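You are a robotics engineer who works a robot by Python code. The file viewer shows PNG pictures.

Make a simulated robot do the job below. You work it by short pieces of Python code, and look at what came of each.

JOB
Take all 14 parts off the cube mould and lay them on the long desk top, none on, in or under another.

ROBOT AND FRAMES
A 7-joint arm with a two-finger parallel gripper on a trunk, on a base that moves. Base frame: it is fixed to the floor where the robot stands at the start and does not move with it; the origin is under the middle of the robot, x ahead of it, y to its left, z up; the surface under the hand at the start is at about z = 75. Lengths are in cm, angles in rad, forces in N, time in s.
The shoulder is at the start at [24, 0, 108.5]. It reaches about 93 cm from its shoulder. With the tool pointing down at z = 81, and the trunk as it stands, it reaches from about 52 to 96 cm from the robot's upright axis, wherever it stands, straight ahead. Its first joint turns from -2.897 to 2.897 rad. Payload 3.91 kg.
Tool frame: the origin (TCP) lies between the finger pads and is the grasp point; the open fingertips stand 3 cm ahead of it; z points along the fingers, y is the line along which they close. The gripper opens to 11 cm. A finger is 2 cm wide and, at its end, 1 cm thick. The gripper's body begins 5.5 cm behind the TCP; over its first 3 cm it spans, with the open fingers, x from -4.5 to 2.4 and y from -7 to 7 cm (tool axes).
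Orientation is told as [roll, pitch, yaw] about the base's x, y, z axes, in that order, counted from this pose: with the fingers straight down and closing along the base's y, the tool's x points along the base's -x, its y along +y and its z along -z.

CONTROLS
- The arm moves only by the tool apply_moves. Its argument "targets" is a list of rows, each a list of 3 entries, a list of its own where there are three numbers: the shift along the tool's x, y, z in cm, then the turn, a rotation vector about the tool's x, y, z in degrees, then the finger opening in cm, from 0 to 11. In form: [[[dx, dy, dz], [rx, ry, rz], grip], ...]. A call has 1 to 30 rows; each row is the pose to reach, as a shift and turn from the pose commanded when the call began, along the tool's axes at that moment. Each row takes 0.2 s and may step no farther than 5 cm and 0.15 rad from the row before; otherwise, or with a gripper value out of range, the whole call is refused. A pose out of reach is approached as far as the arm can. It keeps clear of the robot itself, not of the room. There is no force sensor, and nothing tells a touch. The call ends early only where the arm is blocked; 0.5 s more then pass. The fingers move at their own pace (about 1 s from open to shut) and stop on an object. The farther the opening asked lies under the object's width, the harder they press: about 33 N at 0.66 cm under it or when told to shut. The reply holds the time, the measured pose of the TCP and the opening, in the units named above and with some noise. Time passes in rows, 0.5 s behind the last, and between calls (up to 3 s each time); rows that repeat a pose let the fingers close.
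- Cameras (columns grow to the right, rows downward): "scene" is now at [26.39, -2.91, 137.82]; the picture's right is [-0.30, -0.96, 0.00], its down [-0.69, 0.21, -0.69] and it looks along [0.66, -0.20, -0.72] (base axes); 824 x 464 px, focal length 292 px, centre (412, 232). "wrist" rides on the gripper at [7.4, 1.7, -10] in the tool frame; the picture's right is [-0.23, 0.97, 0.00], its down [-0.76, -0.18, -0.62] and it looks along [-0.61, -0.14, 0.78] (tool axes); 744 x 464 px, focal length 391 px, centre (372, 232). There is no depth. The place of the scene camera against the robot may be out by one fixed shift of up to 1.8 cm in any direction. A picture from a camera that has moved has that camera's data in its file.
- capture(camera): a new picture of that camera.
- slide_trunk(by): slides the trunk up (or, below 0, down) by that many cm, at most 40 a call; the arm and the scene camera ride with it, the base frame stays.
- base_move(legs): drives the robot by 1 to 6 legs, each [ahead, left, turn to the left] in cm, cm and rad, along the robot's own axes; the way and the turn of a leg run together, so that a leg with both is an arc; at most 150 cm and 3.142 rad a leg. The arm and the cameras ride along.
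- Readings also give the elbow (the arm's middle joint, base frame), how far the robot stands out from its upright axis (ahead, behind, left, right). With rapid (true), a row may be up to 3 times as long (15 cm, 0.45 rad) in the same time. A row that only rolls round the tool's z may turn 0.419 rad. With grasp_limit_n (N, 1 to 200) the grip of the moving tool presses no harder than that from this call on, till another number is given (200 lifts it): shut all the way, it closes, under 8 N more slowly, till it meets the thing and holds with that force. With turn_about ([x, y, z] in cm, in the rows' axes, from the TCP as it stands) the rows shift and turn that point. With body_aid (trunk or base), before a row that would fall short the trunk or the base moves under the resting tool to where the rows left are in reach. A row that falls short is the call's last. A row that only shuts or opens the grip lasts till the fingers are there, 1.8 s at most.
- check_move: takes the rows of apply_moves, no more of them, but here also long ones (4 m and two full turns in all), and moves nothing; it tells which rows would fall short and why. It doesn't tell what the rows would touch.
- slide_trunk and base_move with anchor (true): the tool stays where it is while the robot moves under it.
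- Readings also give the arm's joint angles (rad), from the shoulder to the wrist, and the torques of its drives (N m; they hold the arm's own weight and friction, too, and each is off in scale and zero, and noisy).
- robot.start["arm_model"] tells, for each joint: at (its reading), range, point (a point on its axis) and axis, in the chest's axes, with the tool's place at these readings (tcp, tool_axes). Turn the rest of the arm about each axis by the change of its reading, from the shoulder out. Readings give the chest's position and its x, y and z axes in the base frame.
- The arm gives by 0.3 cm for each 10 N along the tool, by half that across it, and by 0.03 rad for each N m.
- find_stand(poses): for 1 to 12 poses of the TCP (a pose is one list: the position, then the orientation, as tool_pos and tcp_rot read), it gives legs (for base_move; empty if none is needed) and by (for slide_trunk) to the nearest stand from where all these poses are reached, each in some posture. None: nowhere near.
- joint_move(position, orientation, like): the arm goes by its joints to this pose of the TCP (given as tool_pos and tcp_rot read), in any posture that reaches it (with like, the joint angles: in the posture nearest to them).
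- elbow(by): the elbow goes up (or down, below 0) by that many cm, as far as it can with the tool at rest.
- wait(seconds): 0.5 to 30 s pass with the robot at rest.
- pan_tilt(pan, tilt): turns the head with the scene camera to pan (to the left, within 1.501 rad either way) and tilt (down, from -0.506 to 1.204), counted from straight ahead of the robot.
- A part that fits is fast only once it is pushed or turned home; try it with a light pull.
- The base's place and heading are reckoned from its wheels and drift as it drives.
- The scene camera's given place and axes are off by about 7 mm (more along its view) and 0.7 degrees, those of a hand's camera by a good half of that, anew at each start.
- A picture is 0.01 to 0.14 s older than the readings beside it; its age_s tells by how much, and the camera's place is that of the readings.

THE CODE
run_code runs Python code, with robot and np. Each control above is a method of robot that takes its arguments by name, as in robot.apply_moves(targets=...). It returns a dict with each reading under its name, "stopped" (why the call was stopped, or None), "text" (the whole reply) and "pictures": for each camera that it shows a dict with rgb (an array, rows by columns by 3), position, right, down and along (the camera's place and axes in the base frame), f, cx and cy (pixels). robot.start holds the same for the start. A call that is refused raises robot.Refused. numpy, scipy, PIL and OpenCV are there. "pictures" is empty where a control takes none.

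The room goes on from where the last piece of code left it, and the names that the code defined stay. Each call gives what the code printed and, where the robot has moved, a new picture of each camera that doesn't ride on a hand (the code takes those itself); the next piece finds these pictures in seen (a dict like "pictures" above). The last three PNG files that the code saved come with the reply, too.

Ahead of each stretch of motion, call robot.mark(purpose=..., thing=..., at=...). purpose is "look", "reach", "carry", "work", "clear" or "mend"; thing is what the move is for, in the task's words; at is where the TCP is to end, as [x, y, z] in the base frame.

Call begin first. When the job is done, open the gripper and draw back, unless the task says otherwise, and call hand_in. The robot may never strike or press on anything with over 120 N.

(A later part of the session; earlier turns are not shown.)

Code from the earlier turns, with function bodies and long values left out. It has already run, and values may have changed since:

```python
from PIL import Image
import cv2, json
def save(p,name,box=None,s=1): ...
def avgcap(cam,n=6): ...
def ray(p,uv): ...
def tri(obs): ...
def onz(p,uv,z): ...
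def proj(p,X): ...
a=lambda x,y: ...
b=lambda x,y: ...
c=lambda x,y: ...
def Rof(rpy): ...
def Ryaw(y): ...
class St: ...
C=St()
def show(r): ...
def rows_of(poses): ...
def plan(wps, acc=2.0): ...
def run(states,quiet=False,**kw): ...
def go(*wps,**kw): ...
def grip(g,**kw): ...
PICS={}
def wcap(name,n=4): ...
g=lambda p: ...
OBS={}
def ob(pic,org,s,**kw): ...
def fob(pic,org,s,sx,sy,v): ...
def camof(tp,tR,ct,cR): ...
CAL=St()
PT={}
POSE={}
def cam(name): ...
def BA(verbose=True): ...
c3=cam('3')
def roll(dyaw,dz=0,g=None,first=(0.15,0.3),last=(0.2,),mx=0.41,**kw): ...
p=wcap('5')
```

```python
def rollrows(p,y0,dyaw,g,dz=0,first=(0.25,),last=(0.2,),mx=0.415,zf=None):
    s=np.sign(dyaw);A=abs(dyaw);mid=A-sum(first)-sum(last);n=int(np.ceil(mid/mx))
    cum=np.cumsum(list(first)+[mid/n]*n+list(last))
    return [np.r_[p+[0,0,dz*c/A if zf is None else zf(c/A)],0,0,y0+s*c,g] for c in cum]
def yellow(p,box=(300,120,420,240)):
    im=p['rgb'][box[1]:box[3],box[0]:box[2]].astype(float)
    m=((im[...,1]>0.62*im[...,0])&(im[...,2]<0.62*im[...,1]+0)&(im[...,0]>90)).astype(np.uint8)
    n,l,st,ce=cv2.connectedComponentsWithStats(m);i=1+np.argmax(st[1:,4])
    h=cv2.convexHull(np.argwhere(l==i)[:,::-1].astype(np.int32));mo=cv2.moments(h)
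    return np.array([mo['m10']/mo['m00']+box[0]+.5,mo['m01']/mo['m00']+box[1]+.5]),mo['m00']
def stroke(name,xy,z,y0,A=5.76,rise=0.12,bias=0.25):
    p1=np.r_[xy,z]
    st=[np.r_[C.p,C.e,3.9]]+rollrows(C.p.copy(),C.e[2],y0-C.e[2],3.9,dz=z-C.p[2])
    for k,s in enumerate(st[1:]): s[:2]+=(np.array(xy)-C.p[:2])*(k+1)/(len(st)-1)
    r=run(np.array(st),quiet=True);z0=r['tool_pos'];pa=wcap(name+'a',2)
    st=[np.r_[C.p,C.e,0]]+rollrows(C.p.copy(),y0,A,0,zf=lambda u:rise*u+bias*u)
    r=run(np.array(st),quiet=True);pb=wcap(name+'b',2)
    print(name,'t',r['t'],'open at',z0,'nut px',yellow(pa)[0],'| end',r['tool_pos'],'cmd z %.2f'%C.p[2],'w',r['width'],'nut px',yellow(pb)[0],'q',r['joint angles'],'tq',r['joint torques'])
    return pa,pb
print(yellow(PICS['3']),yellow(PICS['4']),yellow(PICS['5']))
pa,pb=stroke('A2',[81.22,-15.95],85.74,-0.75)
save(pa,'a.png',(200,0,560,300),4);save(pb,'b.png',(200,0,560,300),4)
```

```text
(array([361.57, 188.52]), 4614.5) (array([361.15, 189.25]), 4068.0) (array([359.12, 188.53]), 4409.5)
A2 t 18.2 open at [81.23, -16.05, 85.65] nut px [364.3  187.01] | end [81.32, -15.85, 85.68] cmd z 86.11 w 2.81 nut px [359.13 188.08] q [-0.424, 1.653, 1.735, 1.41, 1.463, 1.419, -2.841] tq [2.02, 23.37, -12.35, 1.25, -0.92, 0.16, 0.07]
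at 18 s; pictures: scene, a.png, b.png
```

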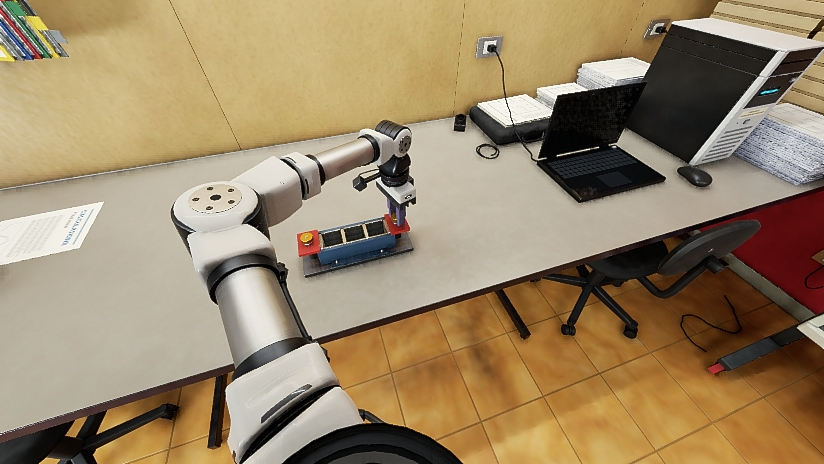

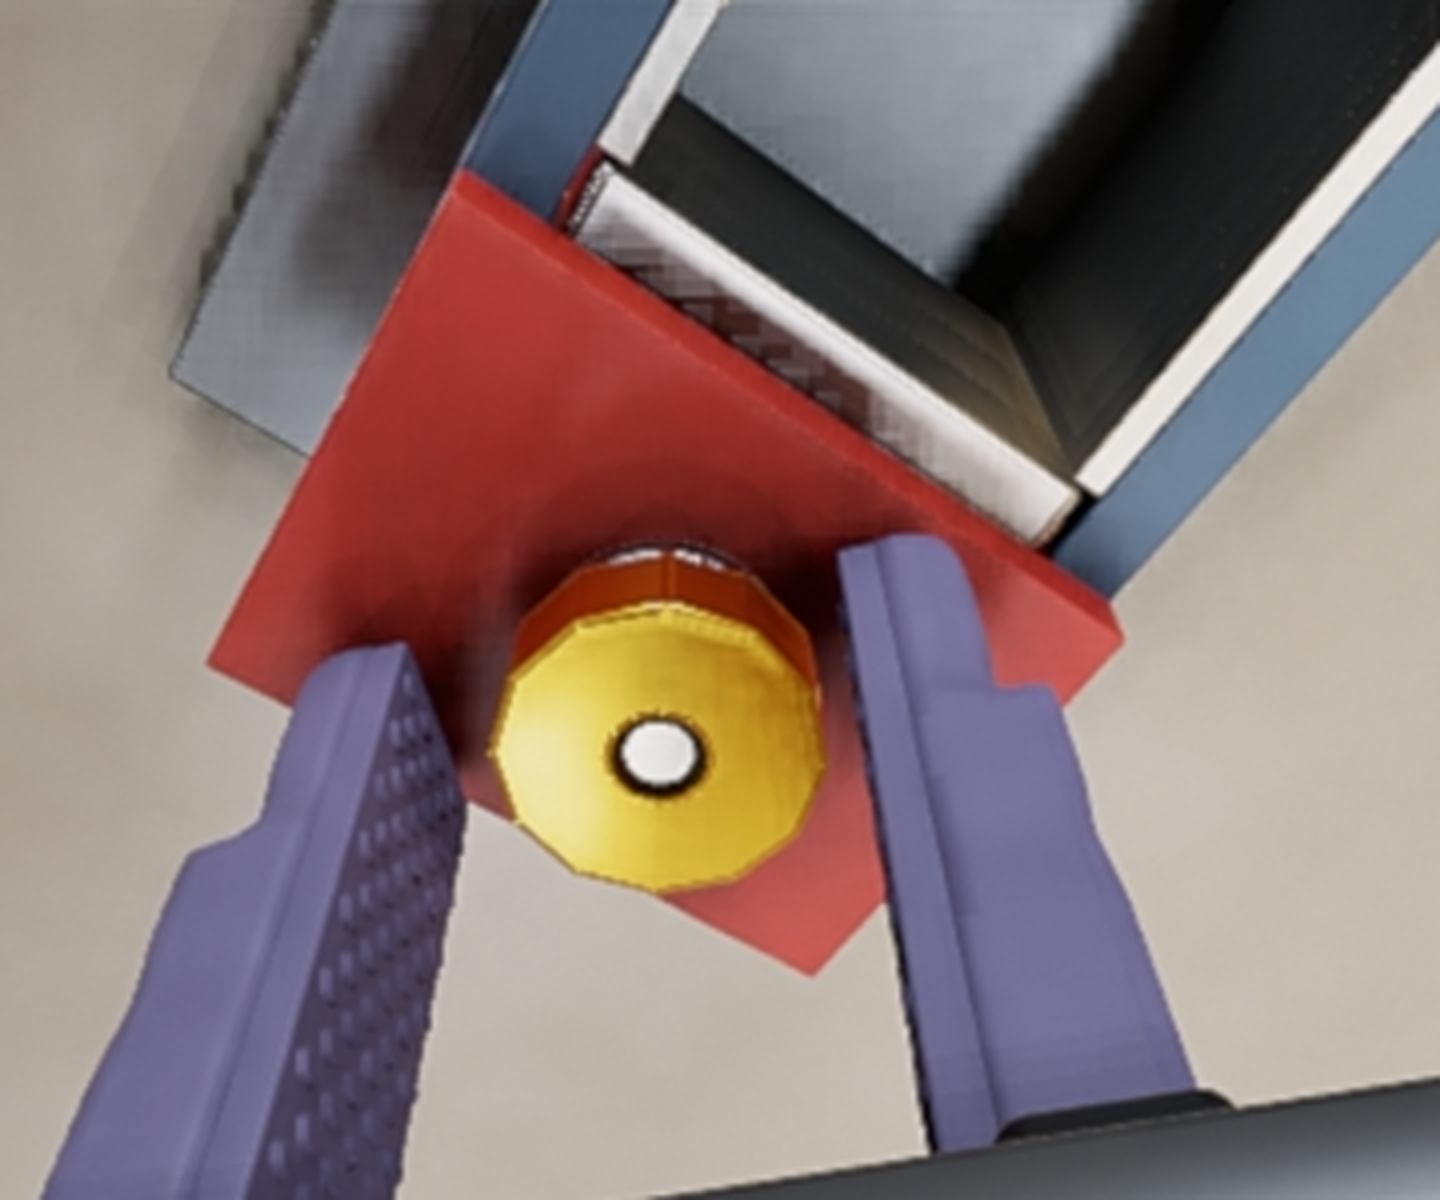

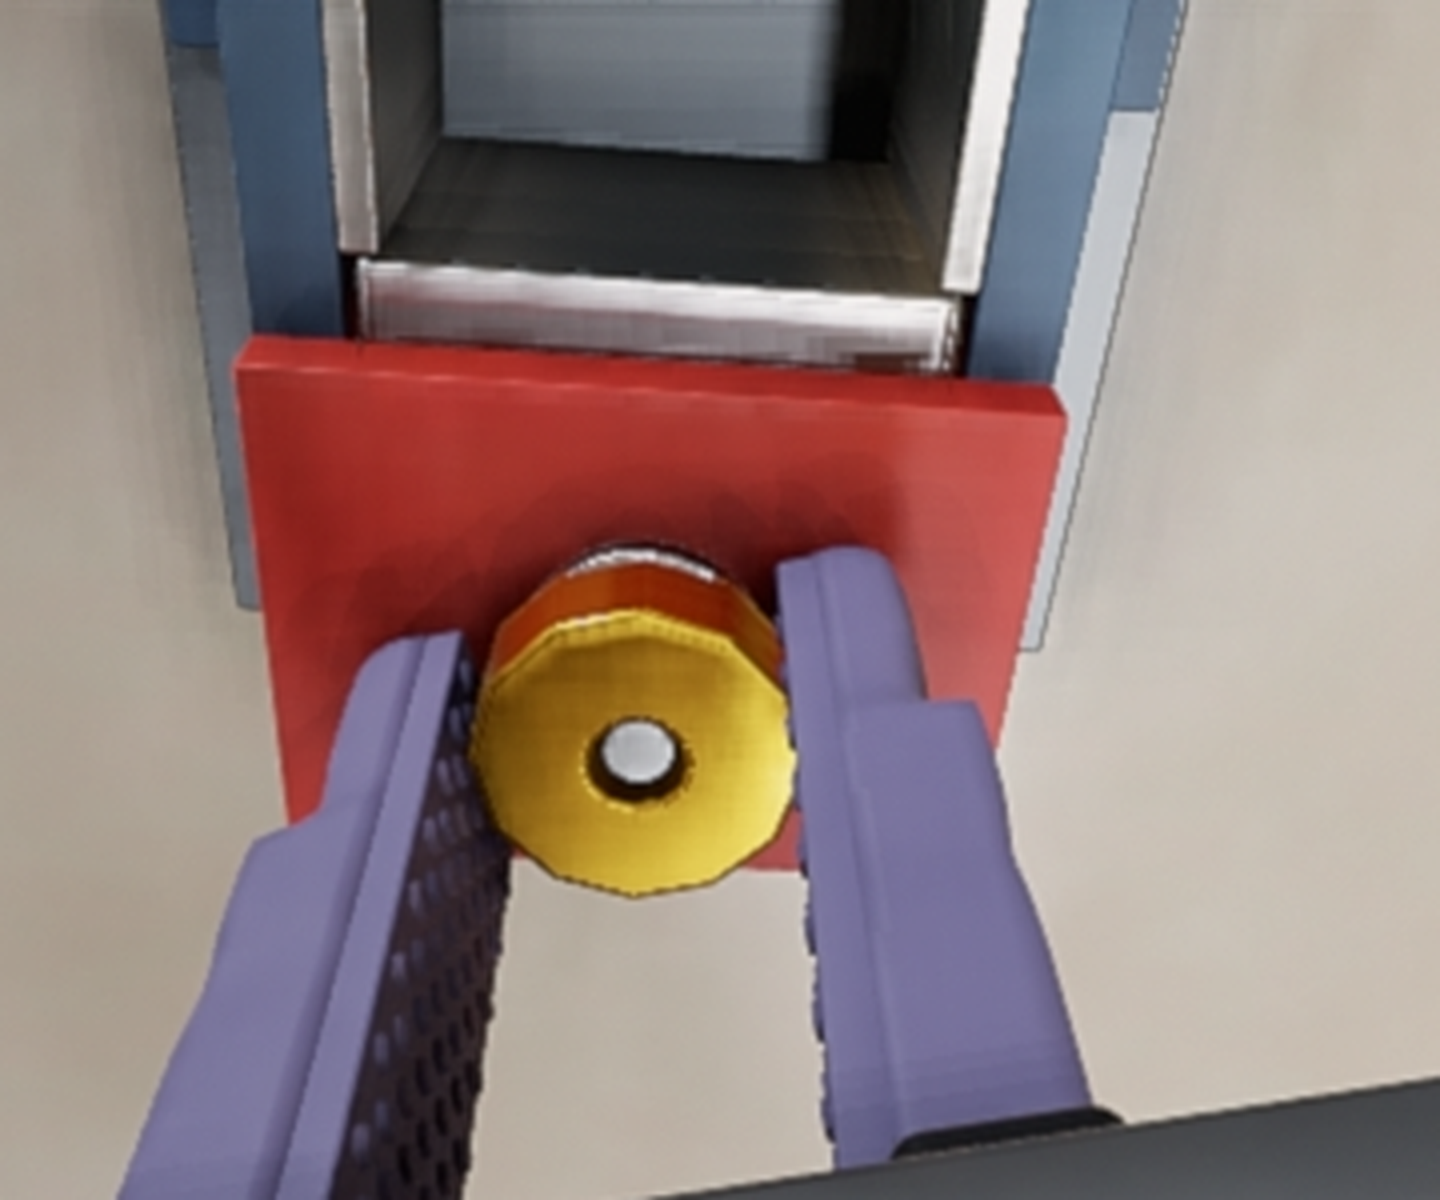

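```python
def strokes(tag,k0,k1,xy,zk0,y0):
    for k in range(k0,k1):
        pa,pb=stroke('%s%d'%(tag,k),xy,zk0+0.115*(k-k0),y0,rise=0.115,bias=0.25)
        lag=C.p[2]-C.last['tool_pos'][2];print('   lag %.2f'%lag)
        if lag<0.29 or not 2.6<C.last['width']<3.0: print('CHECK');break
    save(pb,'b.png',(200,0,560,300),4)
    return k
k=strokes('A',3,7,[81.25,-15.88],85.85,-0.75)
```

```text
A3 t 26.0 open at [81.17, -15.86, 85.83] nut px [364.05 188.85] | end [81.26, -15.72, 85.91] cmd z 86.21 w 2.83 nut px [359.5  189.54] q [-0.426, 1.655, 1.735, 1.408, 1.461, 1.422, -2.843] tq [1.67, 21.78, -11.23, 1.21, -0.53, -0.38, 0.0]
   lag 0.30
A4 t 34.1 open at [81.16, -15.86, 86.01] nut px [361.91 186.65] | end [81.29, -15.93, 86.09] cmd z 86.33 w 2.82 nut px [359.54 187.34] q [-0.424, 1.646, 1.733, 1.408, 1.47, 1.424, -2.845] tq [0.98, 19.84, -10.09, 2.35, -0.88, 0.16, 0.05]
   lag 0.24
CHECK
at 34 s; pictures: scene, b.png
```

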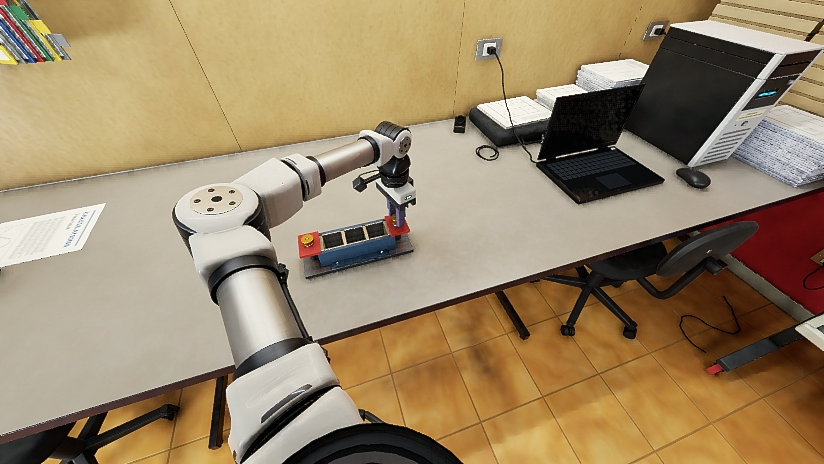

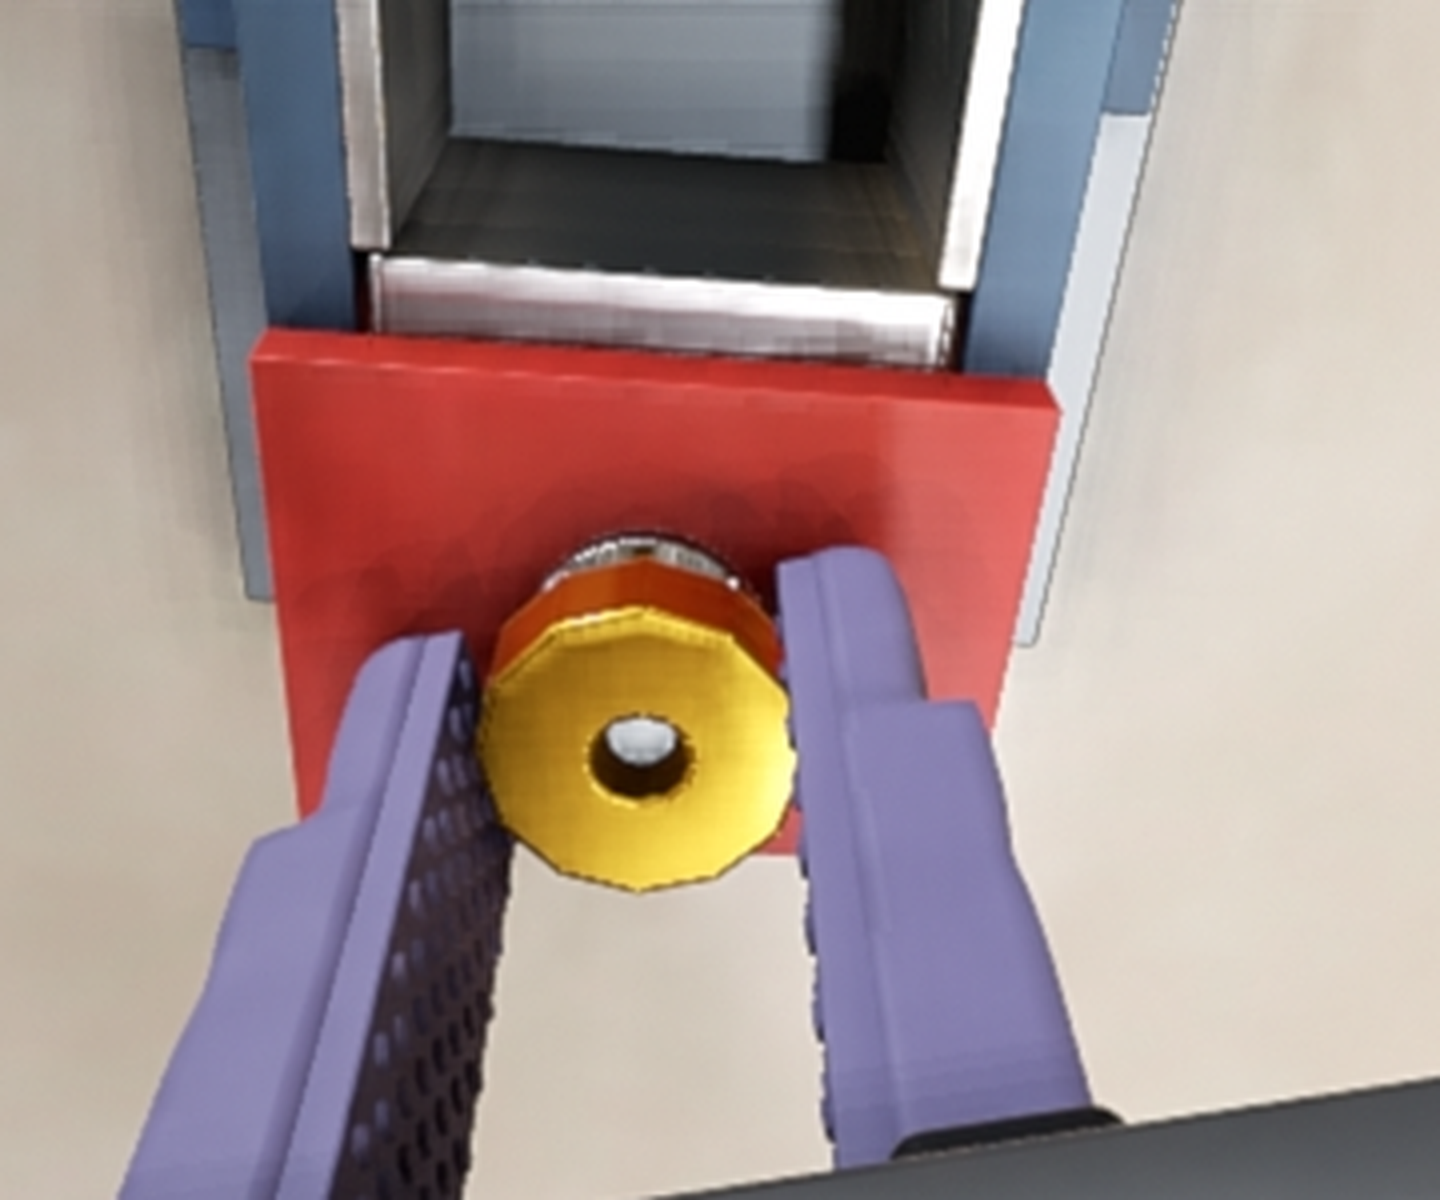

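```python
print({k:v for k,v in seen['scene'].items() if k!='rgb'});show(C.last)
def redcorners(p):
    im=p['rgb'].astype(float);m=((im[...,0]>1.6*im[...,1])&(im[...,0]>1.6*im[...,2])&(im[...,0]>70)).astype(np.uint8)
    return m
ims=[]
for n in ['5','A2b','A3b','A4b']:
    ims.append(np.array(Image.fromarray(PICS[n]['rgb']).crop((310,125,410,230)).resize((700,735),Image.BICUBIC)))
Image.fromarray(np.vstack([np.hstack(ims[:2]),np.hstack(ims[2:])])).save('a.png')
c0=camof(np.zeros(3),np.eye(3),CAL.t,CAL.R)
print([proj(c0,[0,0,z]) for z in (1.5,2,2.5,3)])
for n in ['5','A2b','A3b','A4b']:
    m=redcorners(PICS[n]);print(n,[np.argmax(m[:,u]) for u in (290,330,400,440)],[ (np.where(m[v,200:520])[0][[0,-1]]+200).tolist() for v in (110,130)])
```

```text
{'position': array([ 26.43,  -2.9 , 138.83]), 'right': array([-0.3 , -0.96,  0.  ]), 'down': array([-0.69,  0.21, -0.69]), 'along': array([ 0.66, -0.2 , -0.72]), 'f': 292.1, 'cx': 412.0, 'cy': 232.0, 'age_s': 0.03}
t 34.1 pos [81.29, -15.93, 86.09] rot [0.0, 0.0, -1.267] w 2.82 stopped None 
  q [-0.424, 1.646, 1.733, 1.408, 1.47, 1.424, -2.845] tq [0.98, 19.84, -10.09, 2.35, -0.88, 0.16, 0.05] chest [14.01, -0.05, 109.52] elbow [58.4, 11.77, 111.6] | cmd [ 81.25 -15.88  86.33]
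[array([359.95, 194.25]), array([360.29, 186.67]), array([360.62, 179.51]), array([360.93, 172.71])]
5 [np.int64(86), np.int64(88), np.int64(92), np.int64(96)] [[260, 466], [262, 461]]
A2b [np.int64(85), np.int64(86), np.int64(91), np.int64(94)] [[260, 465], [263, 460]]
A3b [np.int64(85), np.int64(87), np.int64(91), np.int64(96)] [[263, 464], [265, 460]]
A4b [np.int64(83), np.int64(85), np.int64(89), np.int64(93)] [[264, 462], [267, 458]]
at 34 s; pictures: a.png
```

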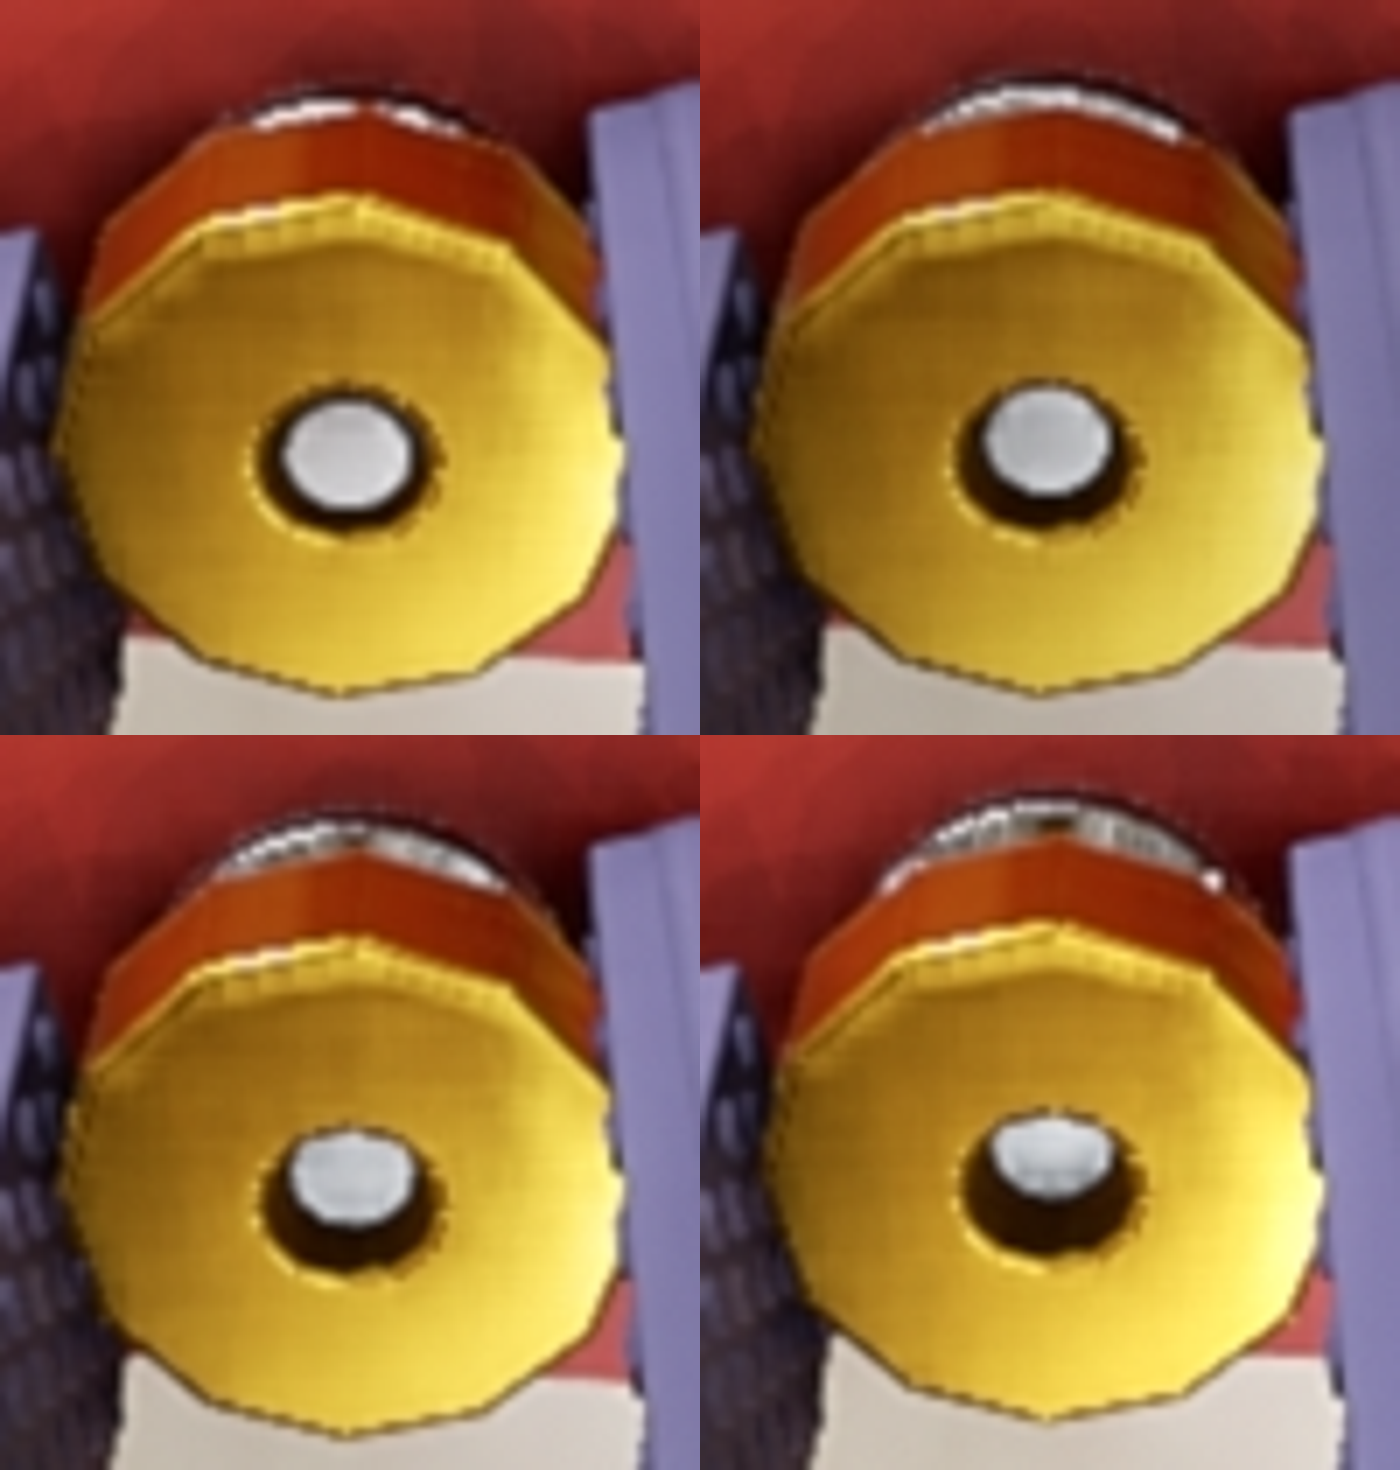

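```python
def nutc(p):
    # centre of the nut's top face from its lower outline (robust) and the hull
    return yellow(p)[0]
def rise_between(p1,p2):
    f=lambda p:cv2.GaussianBlur(((p['rgb'][...,0].astype(np.float32)-p['rgb'][...,1])/(p['rgb'].astype(np.float32).sum(-1)+30)),(0,0),1.2)
    m=np.zeros((464,744),np.uint8);m[60:125,230:500]=1;m[125:190,230:272]=1;m[125:165,440:500]=1
    Wm=np.eye(2,3,dtype=np.float32)
    cc,Wm=cv2.findTransformECC(f(p1),f(p2),Wm,cv2.MOTION_AFFINE,(3,200,1e-6),m,1)
    c1=nutc(p1);c2=nutc(p2);d=c2-Wm@np.r_[c1,1]
    return d[1]/14.8,cc
for n1,n2 in [('5','A2b'),('A2b','A3b'),('A3b','A4b')]: print(rise_between(PICS[n1],PICS[n2]))
def washer_gap(p):
    # px from the washer's near rim to the nut's far outline along the middle column
    return None
```

```text
(np.float64(0.06379954669936841), 0.9986432668638822)
(np.float64(0.024496527112311133), 0.997478582822645)
(np.float64(0.10334373185720835), 0.9984221914119945)
at 34 s; pictures: none, as the robot has not moved
```

```python
from scipy.ndimage import gaussian_filter1d as gf
def span(p):
    im=p['rgb'].astype(float);c=yellow(p)[0];u=int(round(c[0]));vs=[];vb=[]
    for du in range(-12,13,2):
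        col=im[:,u+du];nb=col[:,2]/(col.sum(1)+1)
        # far outline of the nut: blue share jumps from yellow to desk or clamp
        lo,hi=int(c[1]+24),int(c[1]+46);g=np.gradient(gf(col[:,1]-col[:,2],0.8));i=lo+np.argmin(g[lo:hi]);w=np.maximum(-g[i-2:i+3],0);vb.append((w*np.arange(i-2,i+3)).sum()/w.sum())
        # near rim of the washer: red share falls
        rs=gf((col[:,0]-col[:,1])/(col.sum(1)+10),0.8);g=np.gradient(rs);lo,hi=int(c[1]-85),int(c[1]-44)
        th=0.6*np.median(rs[lo-6:lo+4]);j=lo+np.argmax(rs[lo:hi]<th);vs.append(j-1+(rs[j-1]-th)/(rs[j-1]-rs[j]+1e-9))
    return float(np.median(np.array(vb)-np.array(vs)))
print([round(span(PICS[n]),2) for n in ['5','A2b','A3b','A4b']])
```

```text
[84.0, 86.25, 85.99, 87.14]
at 34 s; pictures: none, as the robot has not moved
```

```python
def mont(names,fn='a.png',box=(300,105,420,235),s=4):
    ims=[np.array(Image.fromarray(PICS[n]['rgb']).crop(box).resize(((box[2]-box[0])*s,(box[3]-box[1])*s),Image.BICUBIC)) for n in names]
    while len(ims)%3: ims.append(ims[0]*0)
    Image.fromarray(np.vstack([np.hstack(ims[i:i+3]) for i in range(0,len(ims),3)])).save(fn)
def strokes(tag,k0,k1,xy,zk0,y0,thr=0.36,bias=0.45):
    for k in range(k0,k1):
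        pa,pb=stroke('%s%d'%(tag,k),xy,zk0+0.127*(k-k0),y0,rise=0.127,bias=bias)
        lag=C.p[2]-C.last['tool_pos'][2];print('   lag %.2f'%lag,'chest',C.last['chest position'])
        if lag<thr or not 2.6<C.last['width']<3.0: print('CHECK');break
    mont([n for n in ['%s%db'%(tag,j) for j in range(k0-1,k+1)] if n in PICS])
    return k
k=strokes('A',5,8,[81.28,-15.87],86.05,-0.75)
```

```text
A5 t 42.2 open at [81.21, -15.91, 85.97] nut px [359.09 187.83] | end [81.29, -15.87, 86.62] cmd z 86.63 w 2.82 nut px [359.1  187.56] q [-0.426, 1.642, 1.731, 1.412, 1.477, 1.421, -2.847] tq [0.39, 20.41, -9.71, 0.4, -0.09, 0.09, 0.11]
   lag 0.01 chest [14.1, 0.02, 110.0]
CHECK
at 42 s; pictures: scene, a.png
```

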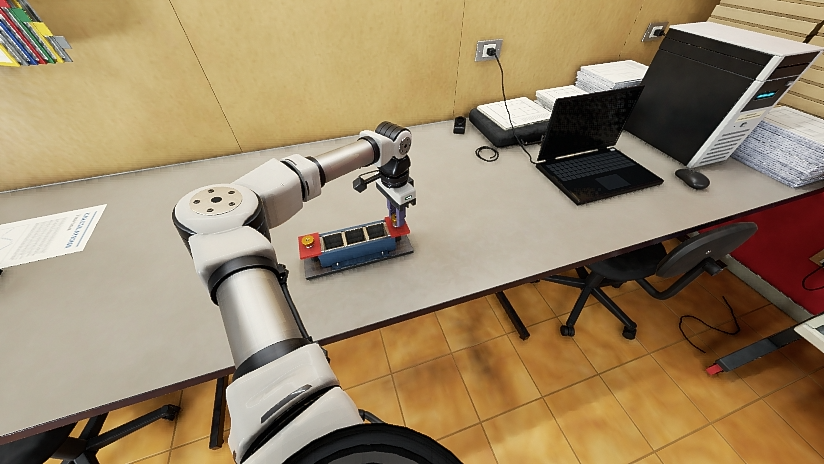

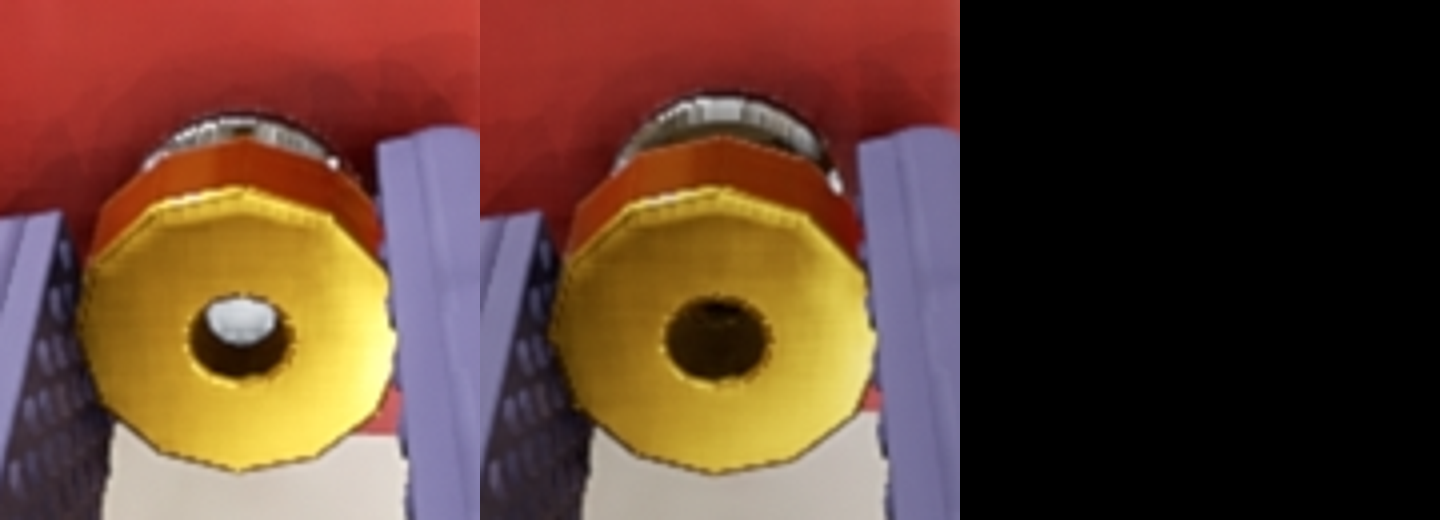

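```python
robot.mark(purpose='carry',thing='right thumb nut',at=[80,-28,78.4])
r=go(dict(z=88.6,v=2.5,r=0.8),dict(p=[81.0,-18.5,89.3],yaw=4.85))
p=wcap('6');save(p,'a.png',None,2);save(p,'b.png',(280,20,440,160),8)
```

```text
t 43.3 pos [80.98, -18.59, 89.31] rot [0.0, -0.001, -1.43] w 2.82 stopped None 
  q [-0.372, 1.674, 1.7, 1.388, 1.445, 1.464, -2.714] tq [-0.17, 19.99, -9.31, 0.51, 0.09, 0.0, 0.04] chest [14.09, 0.02, 110.0] elbow [58.45, 9.82, 112.94] | cmd [ 81.  -18.5  89.3]
at 43 s; pictures: scene, a.png, b.png
```

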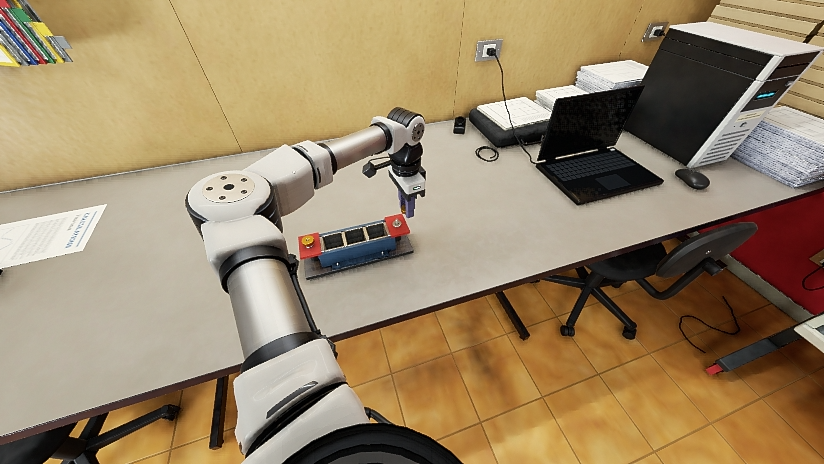

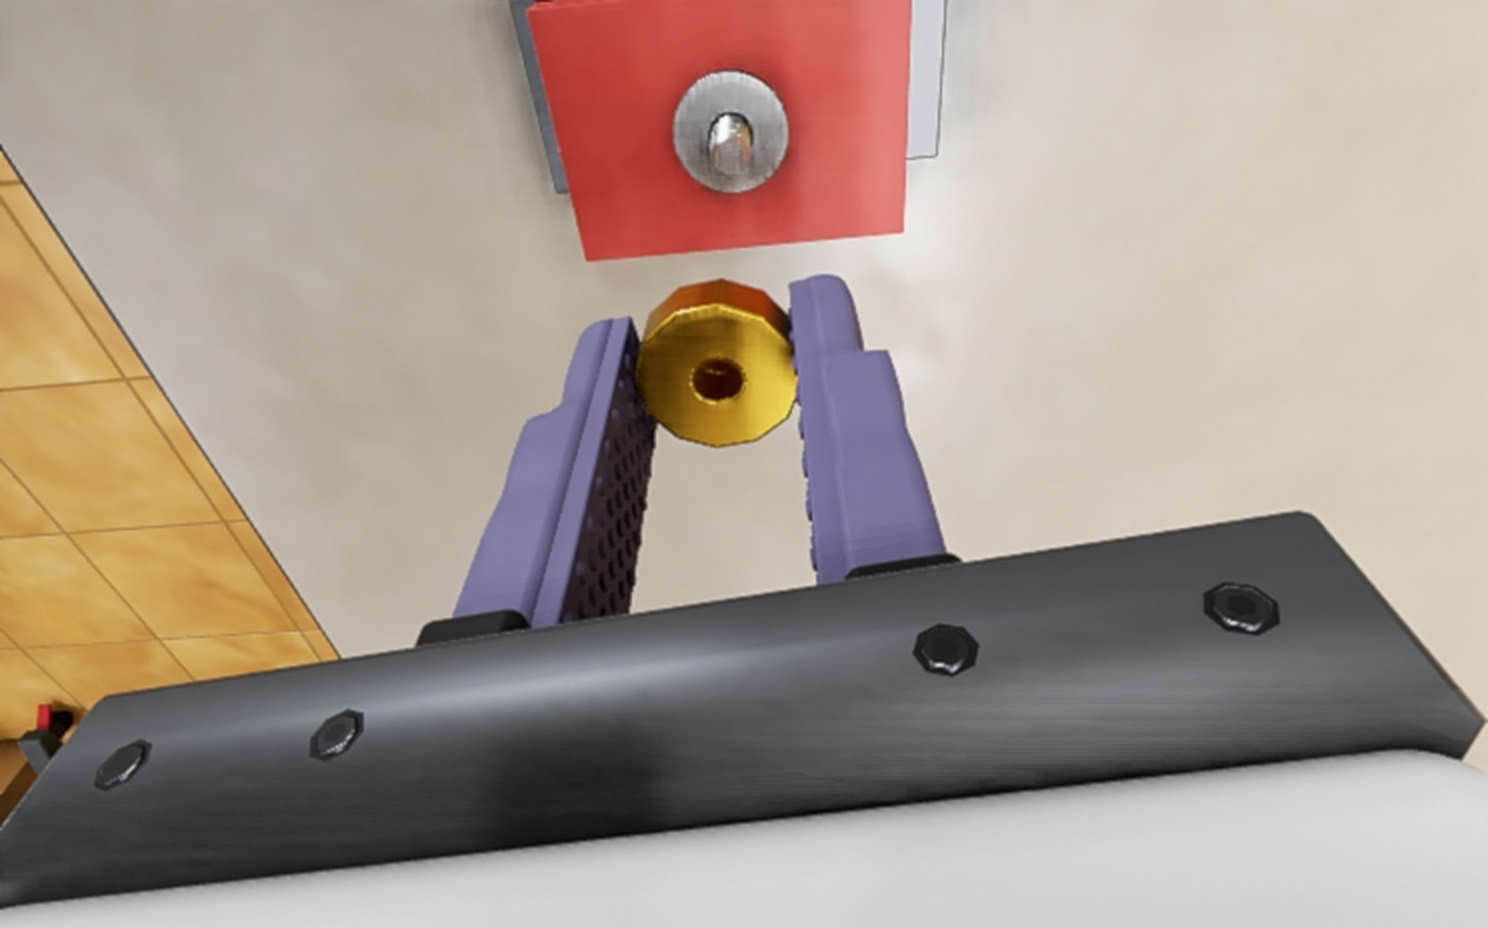

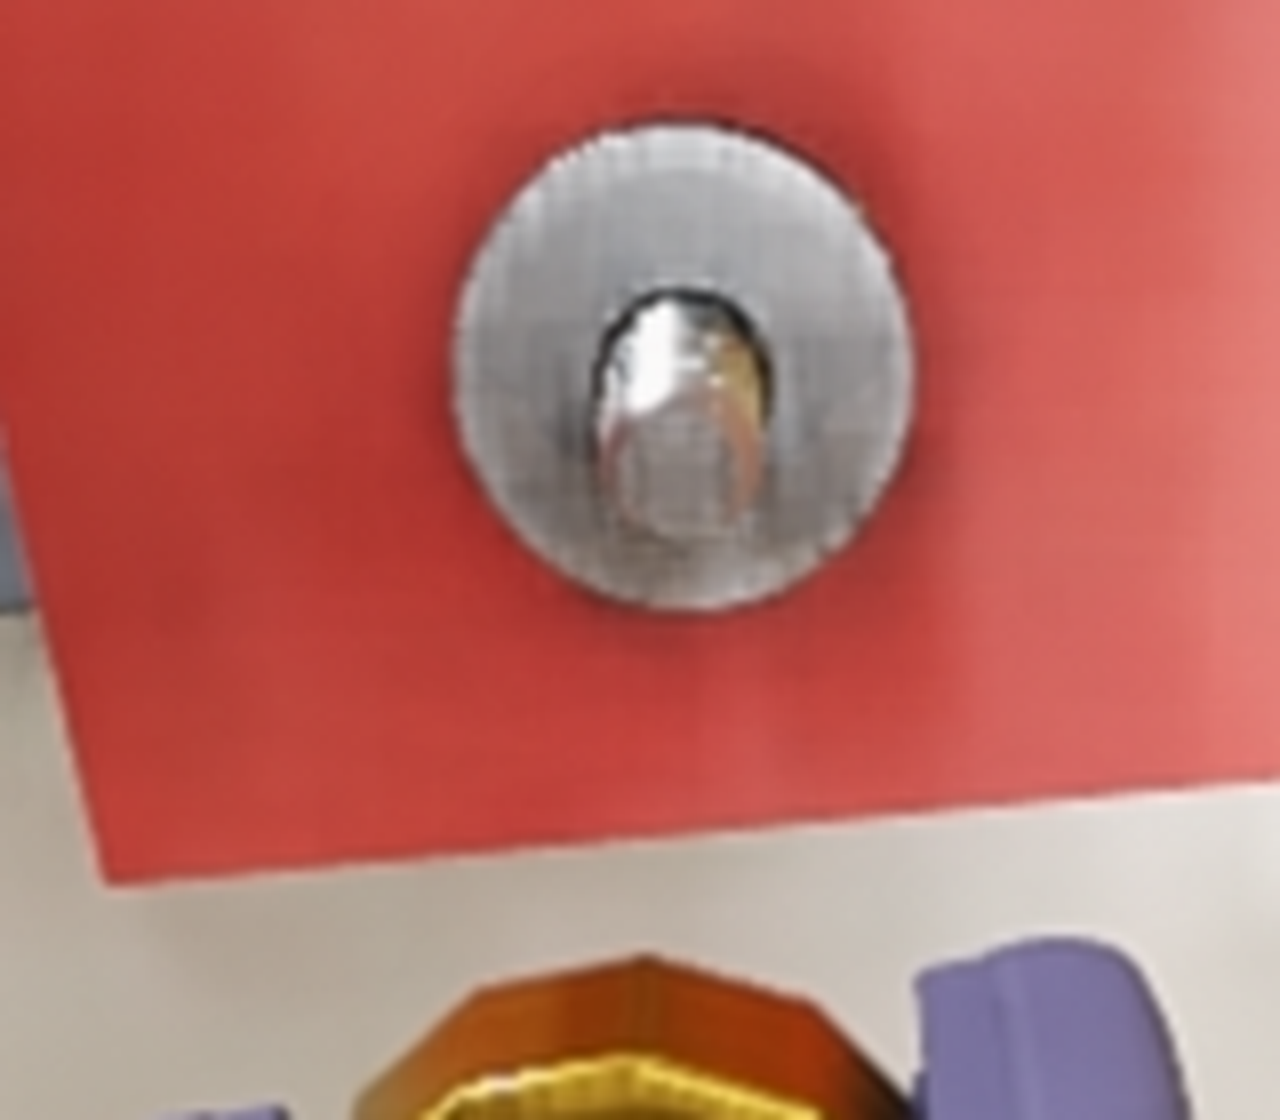

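```python
r=go(dict(p=[80,-29,84],yaw=4.712,r=4),dict(z=79.6,v=3,r=0.5),dict(z=78.45,v=0.6))
p=wcap('7');save(p,'a.png',None,2)
```

```text
t 45.0 pos [80.14, -28.94, 78.25] rot [0.006, -0.001, -1.566] w 2.82 stopped None 
  q [-0.099, 1.51, 1.799, 1.166, 1.541, 1.335, -2.646] tq [0.15, 22.29, -8.8, 1.39, 0.08, 0.0, -0.02] chest [14.1, 0.01, 110.0] elbow [59.76, 0.17, 107.35] | cmd [ 80.   -29.    78.45]
at 45 s; pictures: scene, a.png
```

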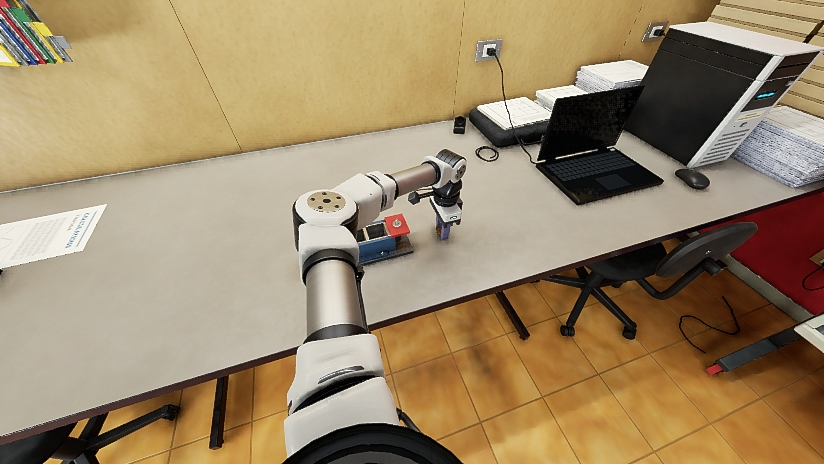

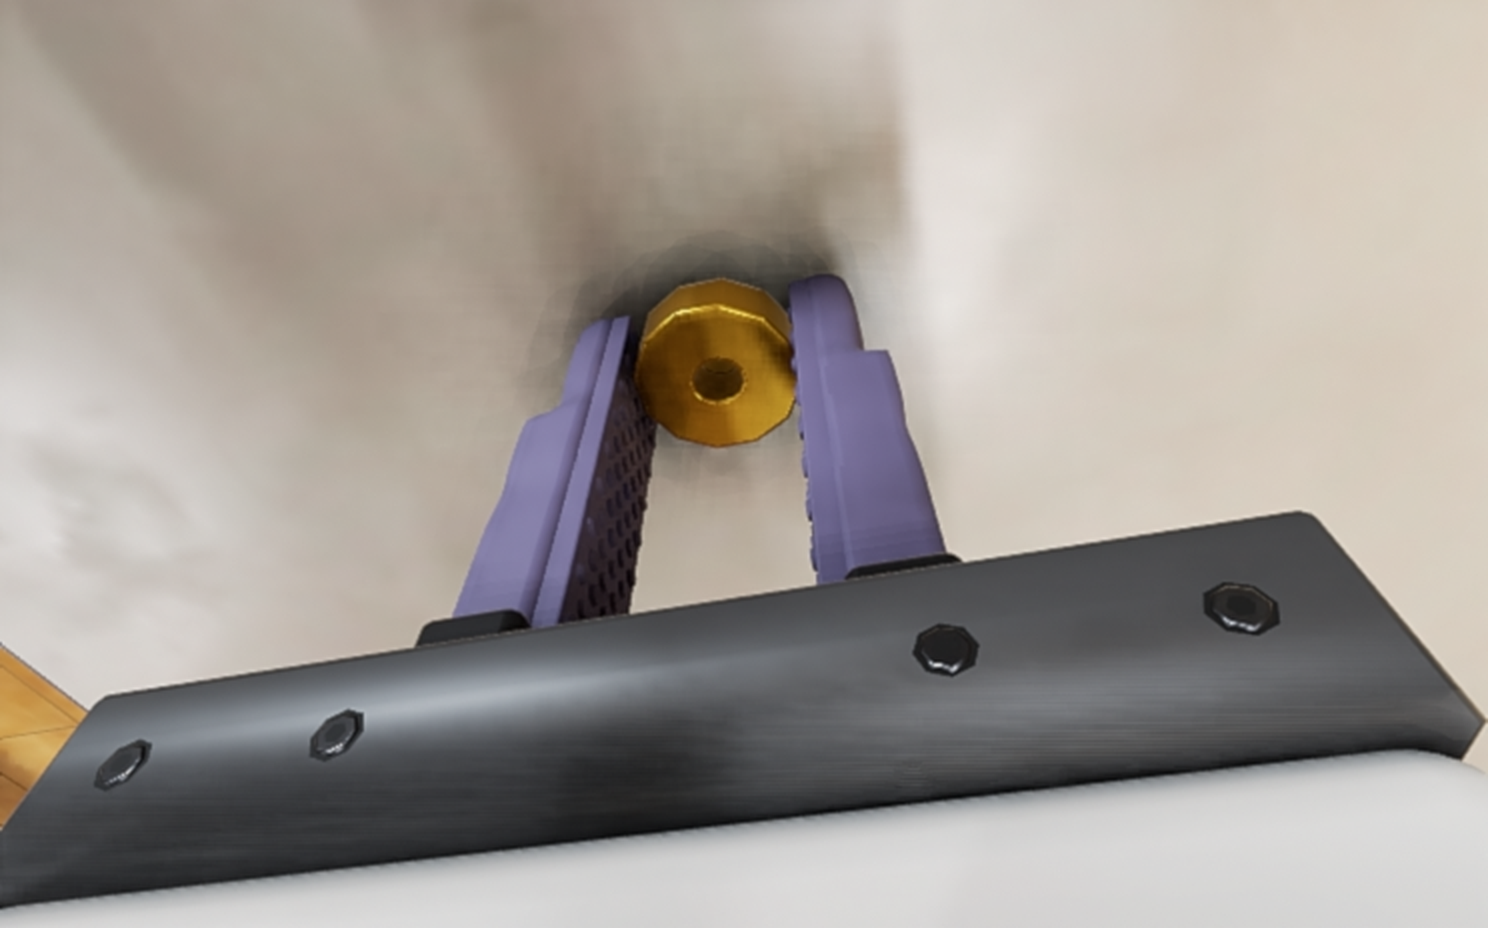

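```python
ob('4',(200,0),4,bA_f=(287,672));ob('5',(200,0),4,bA_n=(238,610),bA_f=(1041,658),cA_ni=(235,374),cA_fi=(1071,427),footA=(167,47));ob('A2a',(200,0),4,bA_n=(170,374),cA_no=(206,663),cA_fo=(813,977),cA_fi=(1125,637))
ob('6',(0,0),2,bA_n=(555,192),bA_f=(937,155),cA_fo=(903,232));ob('6',(280,20),8,cA_no=(105,887),stud=(685,470))
OBS['stud']={**OBS['stud'],**OBS['nutA']};del OBS['nutA']
BA()
c_=cam('0')
for top,bot in [(a(78,292),a(75,258)),(b(970,172),b(925,143))]:
    X=onz(c_,top,PT['bA_n'][2]);zs=np.arange(0,2,0.02);e=[np.linalg.norm(proj(c_,X-[0,0,z])-bot) for z in zs];print(X,zs[np.argmin(e)],min(e))
# desk edge
def edgepts(n,rows):
    im=PICS[n]['rgb'].astype(float);o=[]
    for v in rows:
        s=(im[v,:,0]-im[v,:,2])/(im[v].sum(1)+1);k=np.where(s[:200]>0.17)[0]
        if len(k)>5: o.append((k[-1]+1.5,v+.5))
    return o
for z in (74,74.5,75,75.5):
    print(z,[[onz(cam(n),uv,z)[:2].round(2).tolist() for uv in edgepts(n,rows)] for n,rows in [('0',(10,40)),('1b',(10,60)),('6',(100,300)),('7',(330,350))]])
```

```text
cam dt [-0.13  0.38 -0.09] [0.04 0.03 0.1 ] drot deg [-0.02  0.04 -0.29] finger [0.98 3.   0.09] cost 26.2 87
cA_no [ 77.65 -18.46  81.99] [0.03 0.03 0.1 ] [0.1, 0.2, 0.6, 0.2, 0.3, 0.5]
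cA_ni [ 77.58 -13.27  82.01] [0.03 0.03 0.1 ] [0.3, 0.4, 0.3, 0.7, 0.6]
cA_fo [ 85.05 -18.36  82.01] [0.04 0.05 0.12] [0.1, 0.1, 0.3, 0.1, 0.1, 0.1]
bA_n [ 75.78 -18.71  76.21] [0.03 0.04 0.12] [0.1, 0.5, 0.6, 0.1, 0.5]
footA [ 75.92 -11.75  76.84] [0.04 0.03 0.12] [0.2, 0.3, 1.0, 0.7]
wallbotA [ 77.55 -14.2   76.47] [0.04 0.04 0.14] [0.2, 0.1, 0.1]
p2_nA [78.57 -7.47 81.01] [0.13 0.06 0.3 ] [0.4, 0.2]
p2_nB [78.43 -6.79 81.3 ] [0.13 0.06 0.3 ] [0.1, 0.1]
p2_fA [84.03 -7.41 81.1 ] [0.29 0.08 0.46] [0.5, 0.3]
p2_fB [83.68 -6.77 81.6 ] [0.28 0.09 0.45] [0.4, 0.2]
cA_fi [ 84.95 -13.17  82.05] [0.04 0.03 0.1 ] [0.3, 0.4, 0.3, 0.1, 0.1, 0.1]
bA_f [ 86.95 -18.63  76.08] [0.05 0.04 0.14] [0.3, 0.3, 0.3]
stud [ 81.34 -15.85  83.76] [0.03 0.03 0.11] [0.3, 0.2, 0.1, 0.3, 0.2]
[ 75.77 -18.7   76.21] 1.02 0.6048421751421479
[75.41 10.17 76.21] 1.02 0.3299802351698671
74 [[[59.07, -35.97], [59.23, -46.57]], [[58.8, -32.34], [58.93, -37.61]], [[58.03, -18.32], [58.46, -37.85]], [[57.61, -35.31], [57.63, -37.32]]]
74.5 [[[59.06, -35.69], [59.22, -46.16]], [[58.96, -32.0], [59.09, -37.19]], [[58.5, -18.17], [58.93, -37.32]], [[58.46, -34.83], [58.48, -36.78]]]
75 [[[59.04, -35.41], [59.2, -45.75]], [[59.13, -31.65], [59.26, -36.76]], [[58.97, -18.03], [59.39, -36.79]], [[59.32, -34.36], [59.34, -36.23]]]
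75.5 [[[59.02, -35.13], [59.18, -45.33]], [[59.3, -31.31], [59.42, -36.34]], [[59.44, -17.89], [59.85, -36.26]], [[60.17, -33.88], [60.19, -35.68]]]
at 45 s; pictures: none, as the robot has not moved
```

```python
robot.mark(purpose='clear',thing='right thumb nut',at=[80,-29,82])
grip(4.0)
p=wcap('8',2);print(yellow(PICS['7']),yellow(p));mont(['6','7','8'],'b.png')
robot.mark(purpose='reach',thing='right washer',at=[81.34,-15.85,85.0])
r=go(dict(z=87.5,v=3.5,r=5),dict(p=[81.3,-15.87,88.3],g=3.6,r=1),dict(z=86.6,v=1.5))
p=wcap('9');save(p,'a.png',(240,40,500,260),5)
```

```text
t 45.8 pos [80.13, -28.94, 78.29] rot [0.009, 0.0, -1.565] w 4.03 stopped None 
  q [-0.099, 1.511, 1.799, 1.168, 1.543, 1.335, -2.646] tq [0.19, 21.72, -8.52, 0.93, 0.02, 0.09, 0.05] chest [14.09, 0.02, 110.01] elbow [60.09, 0.23, 107.09] | cmd [ 80.   -29.    78.45]
(array([361.75, 180.17]), 4677.5) (array([360.29, 179.13]), 5172.5)
t 48.0 pos [81.24, -15.77, 86.64] rot [0.004, -0.002, -1.569] w 4.03 stopped None 
  q [-0.424, 1.649, 1.735, 1.407, 1.468, 1.419, -2.543] tq [0.01, 19.04, -9.27, 0.31, -0.09, 0.01, 0.11] chest [14.09, 0.02, 110.01] elbow [58.4, 11.57, 112.24] | cmd [ 81.3  -15.87  86.6 ]
at 48 s; pictures: scene, b.png, a.png
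```

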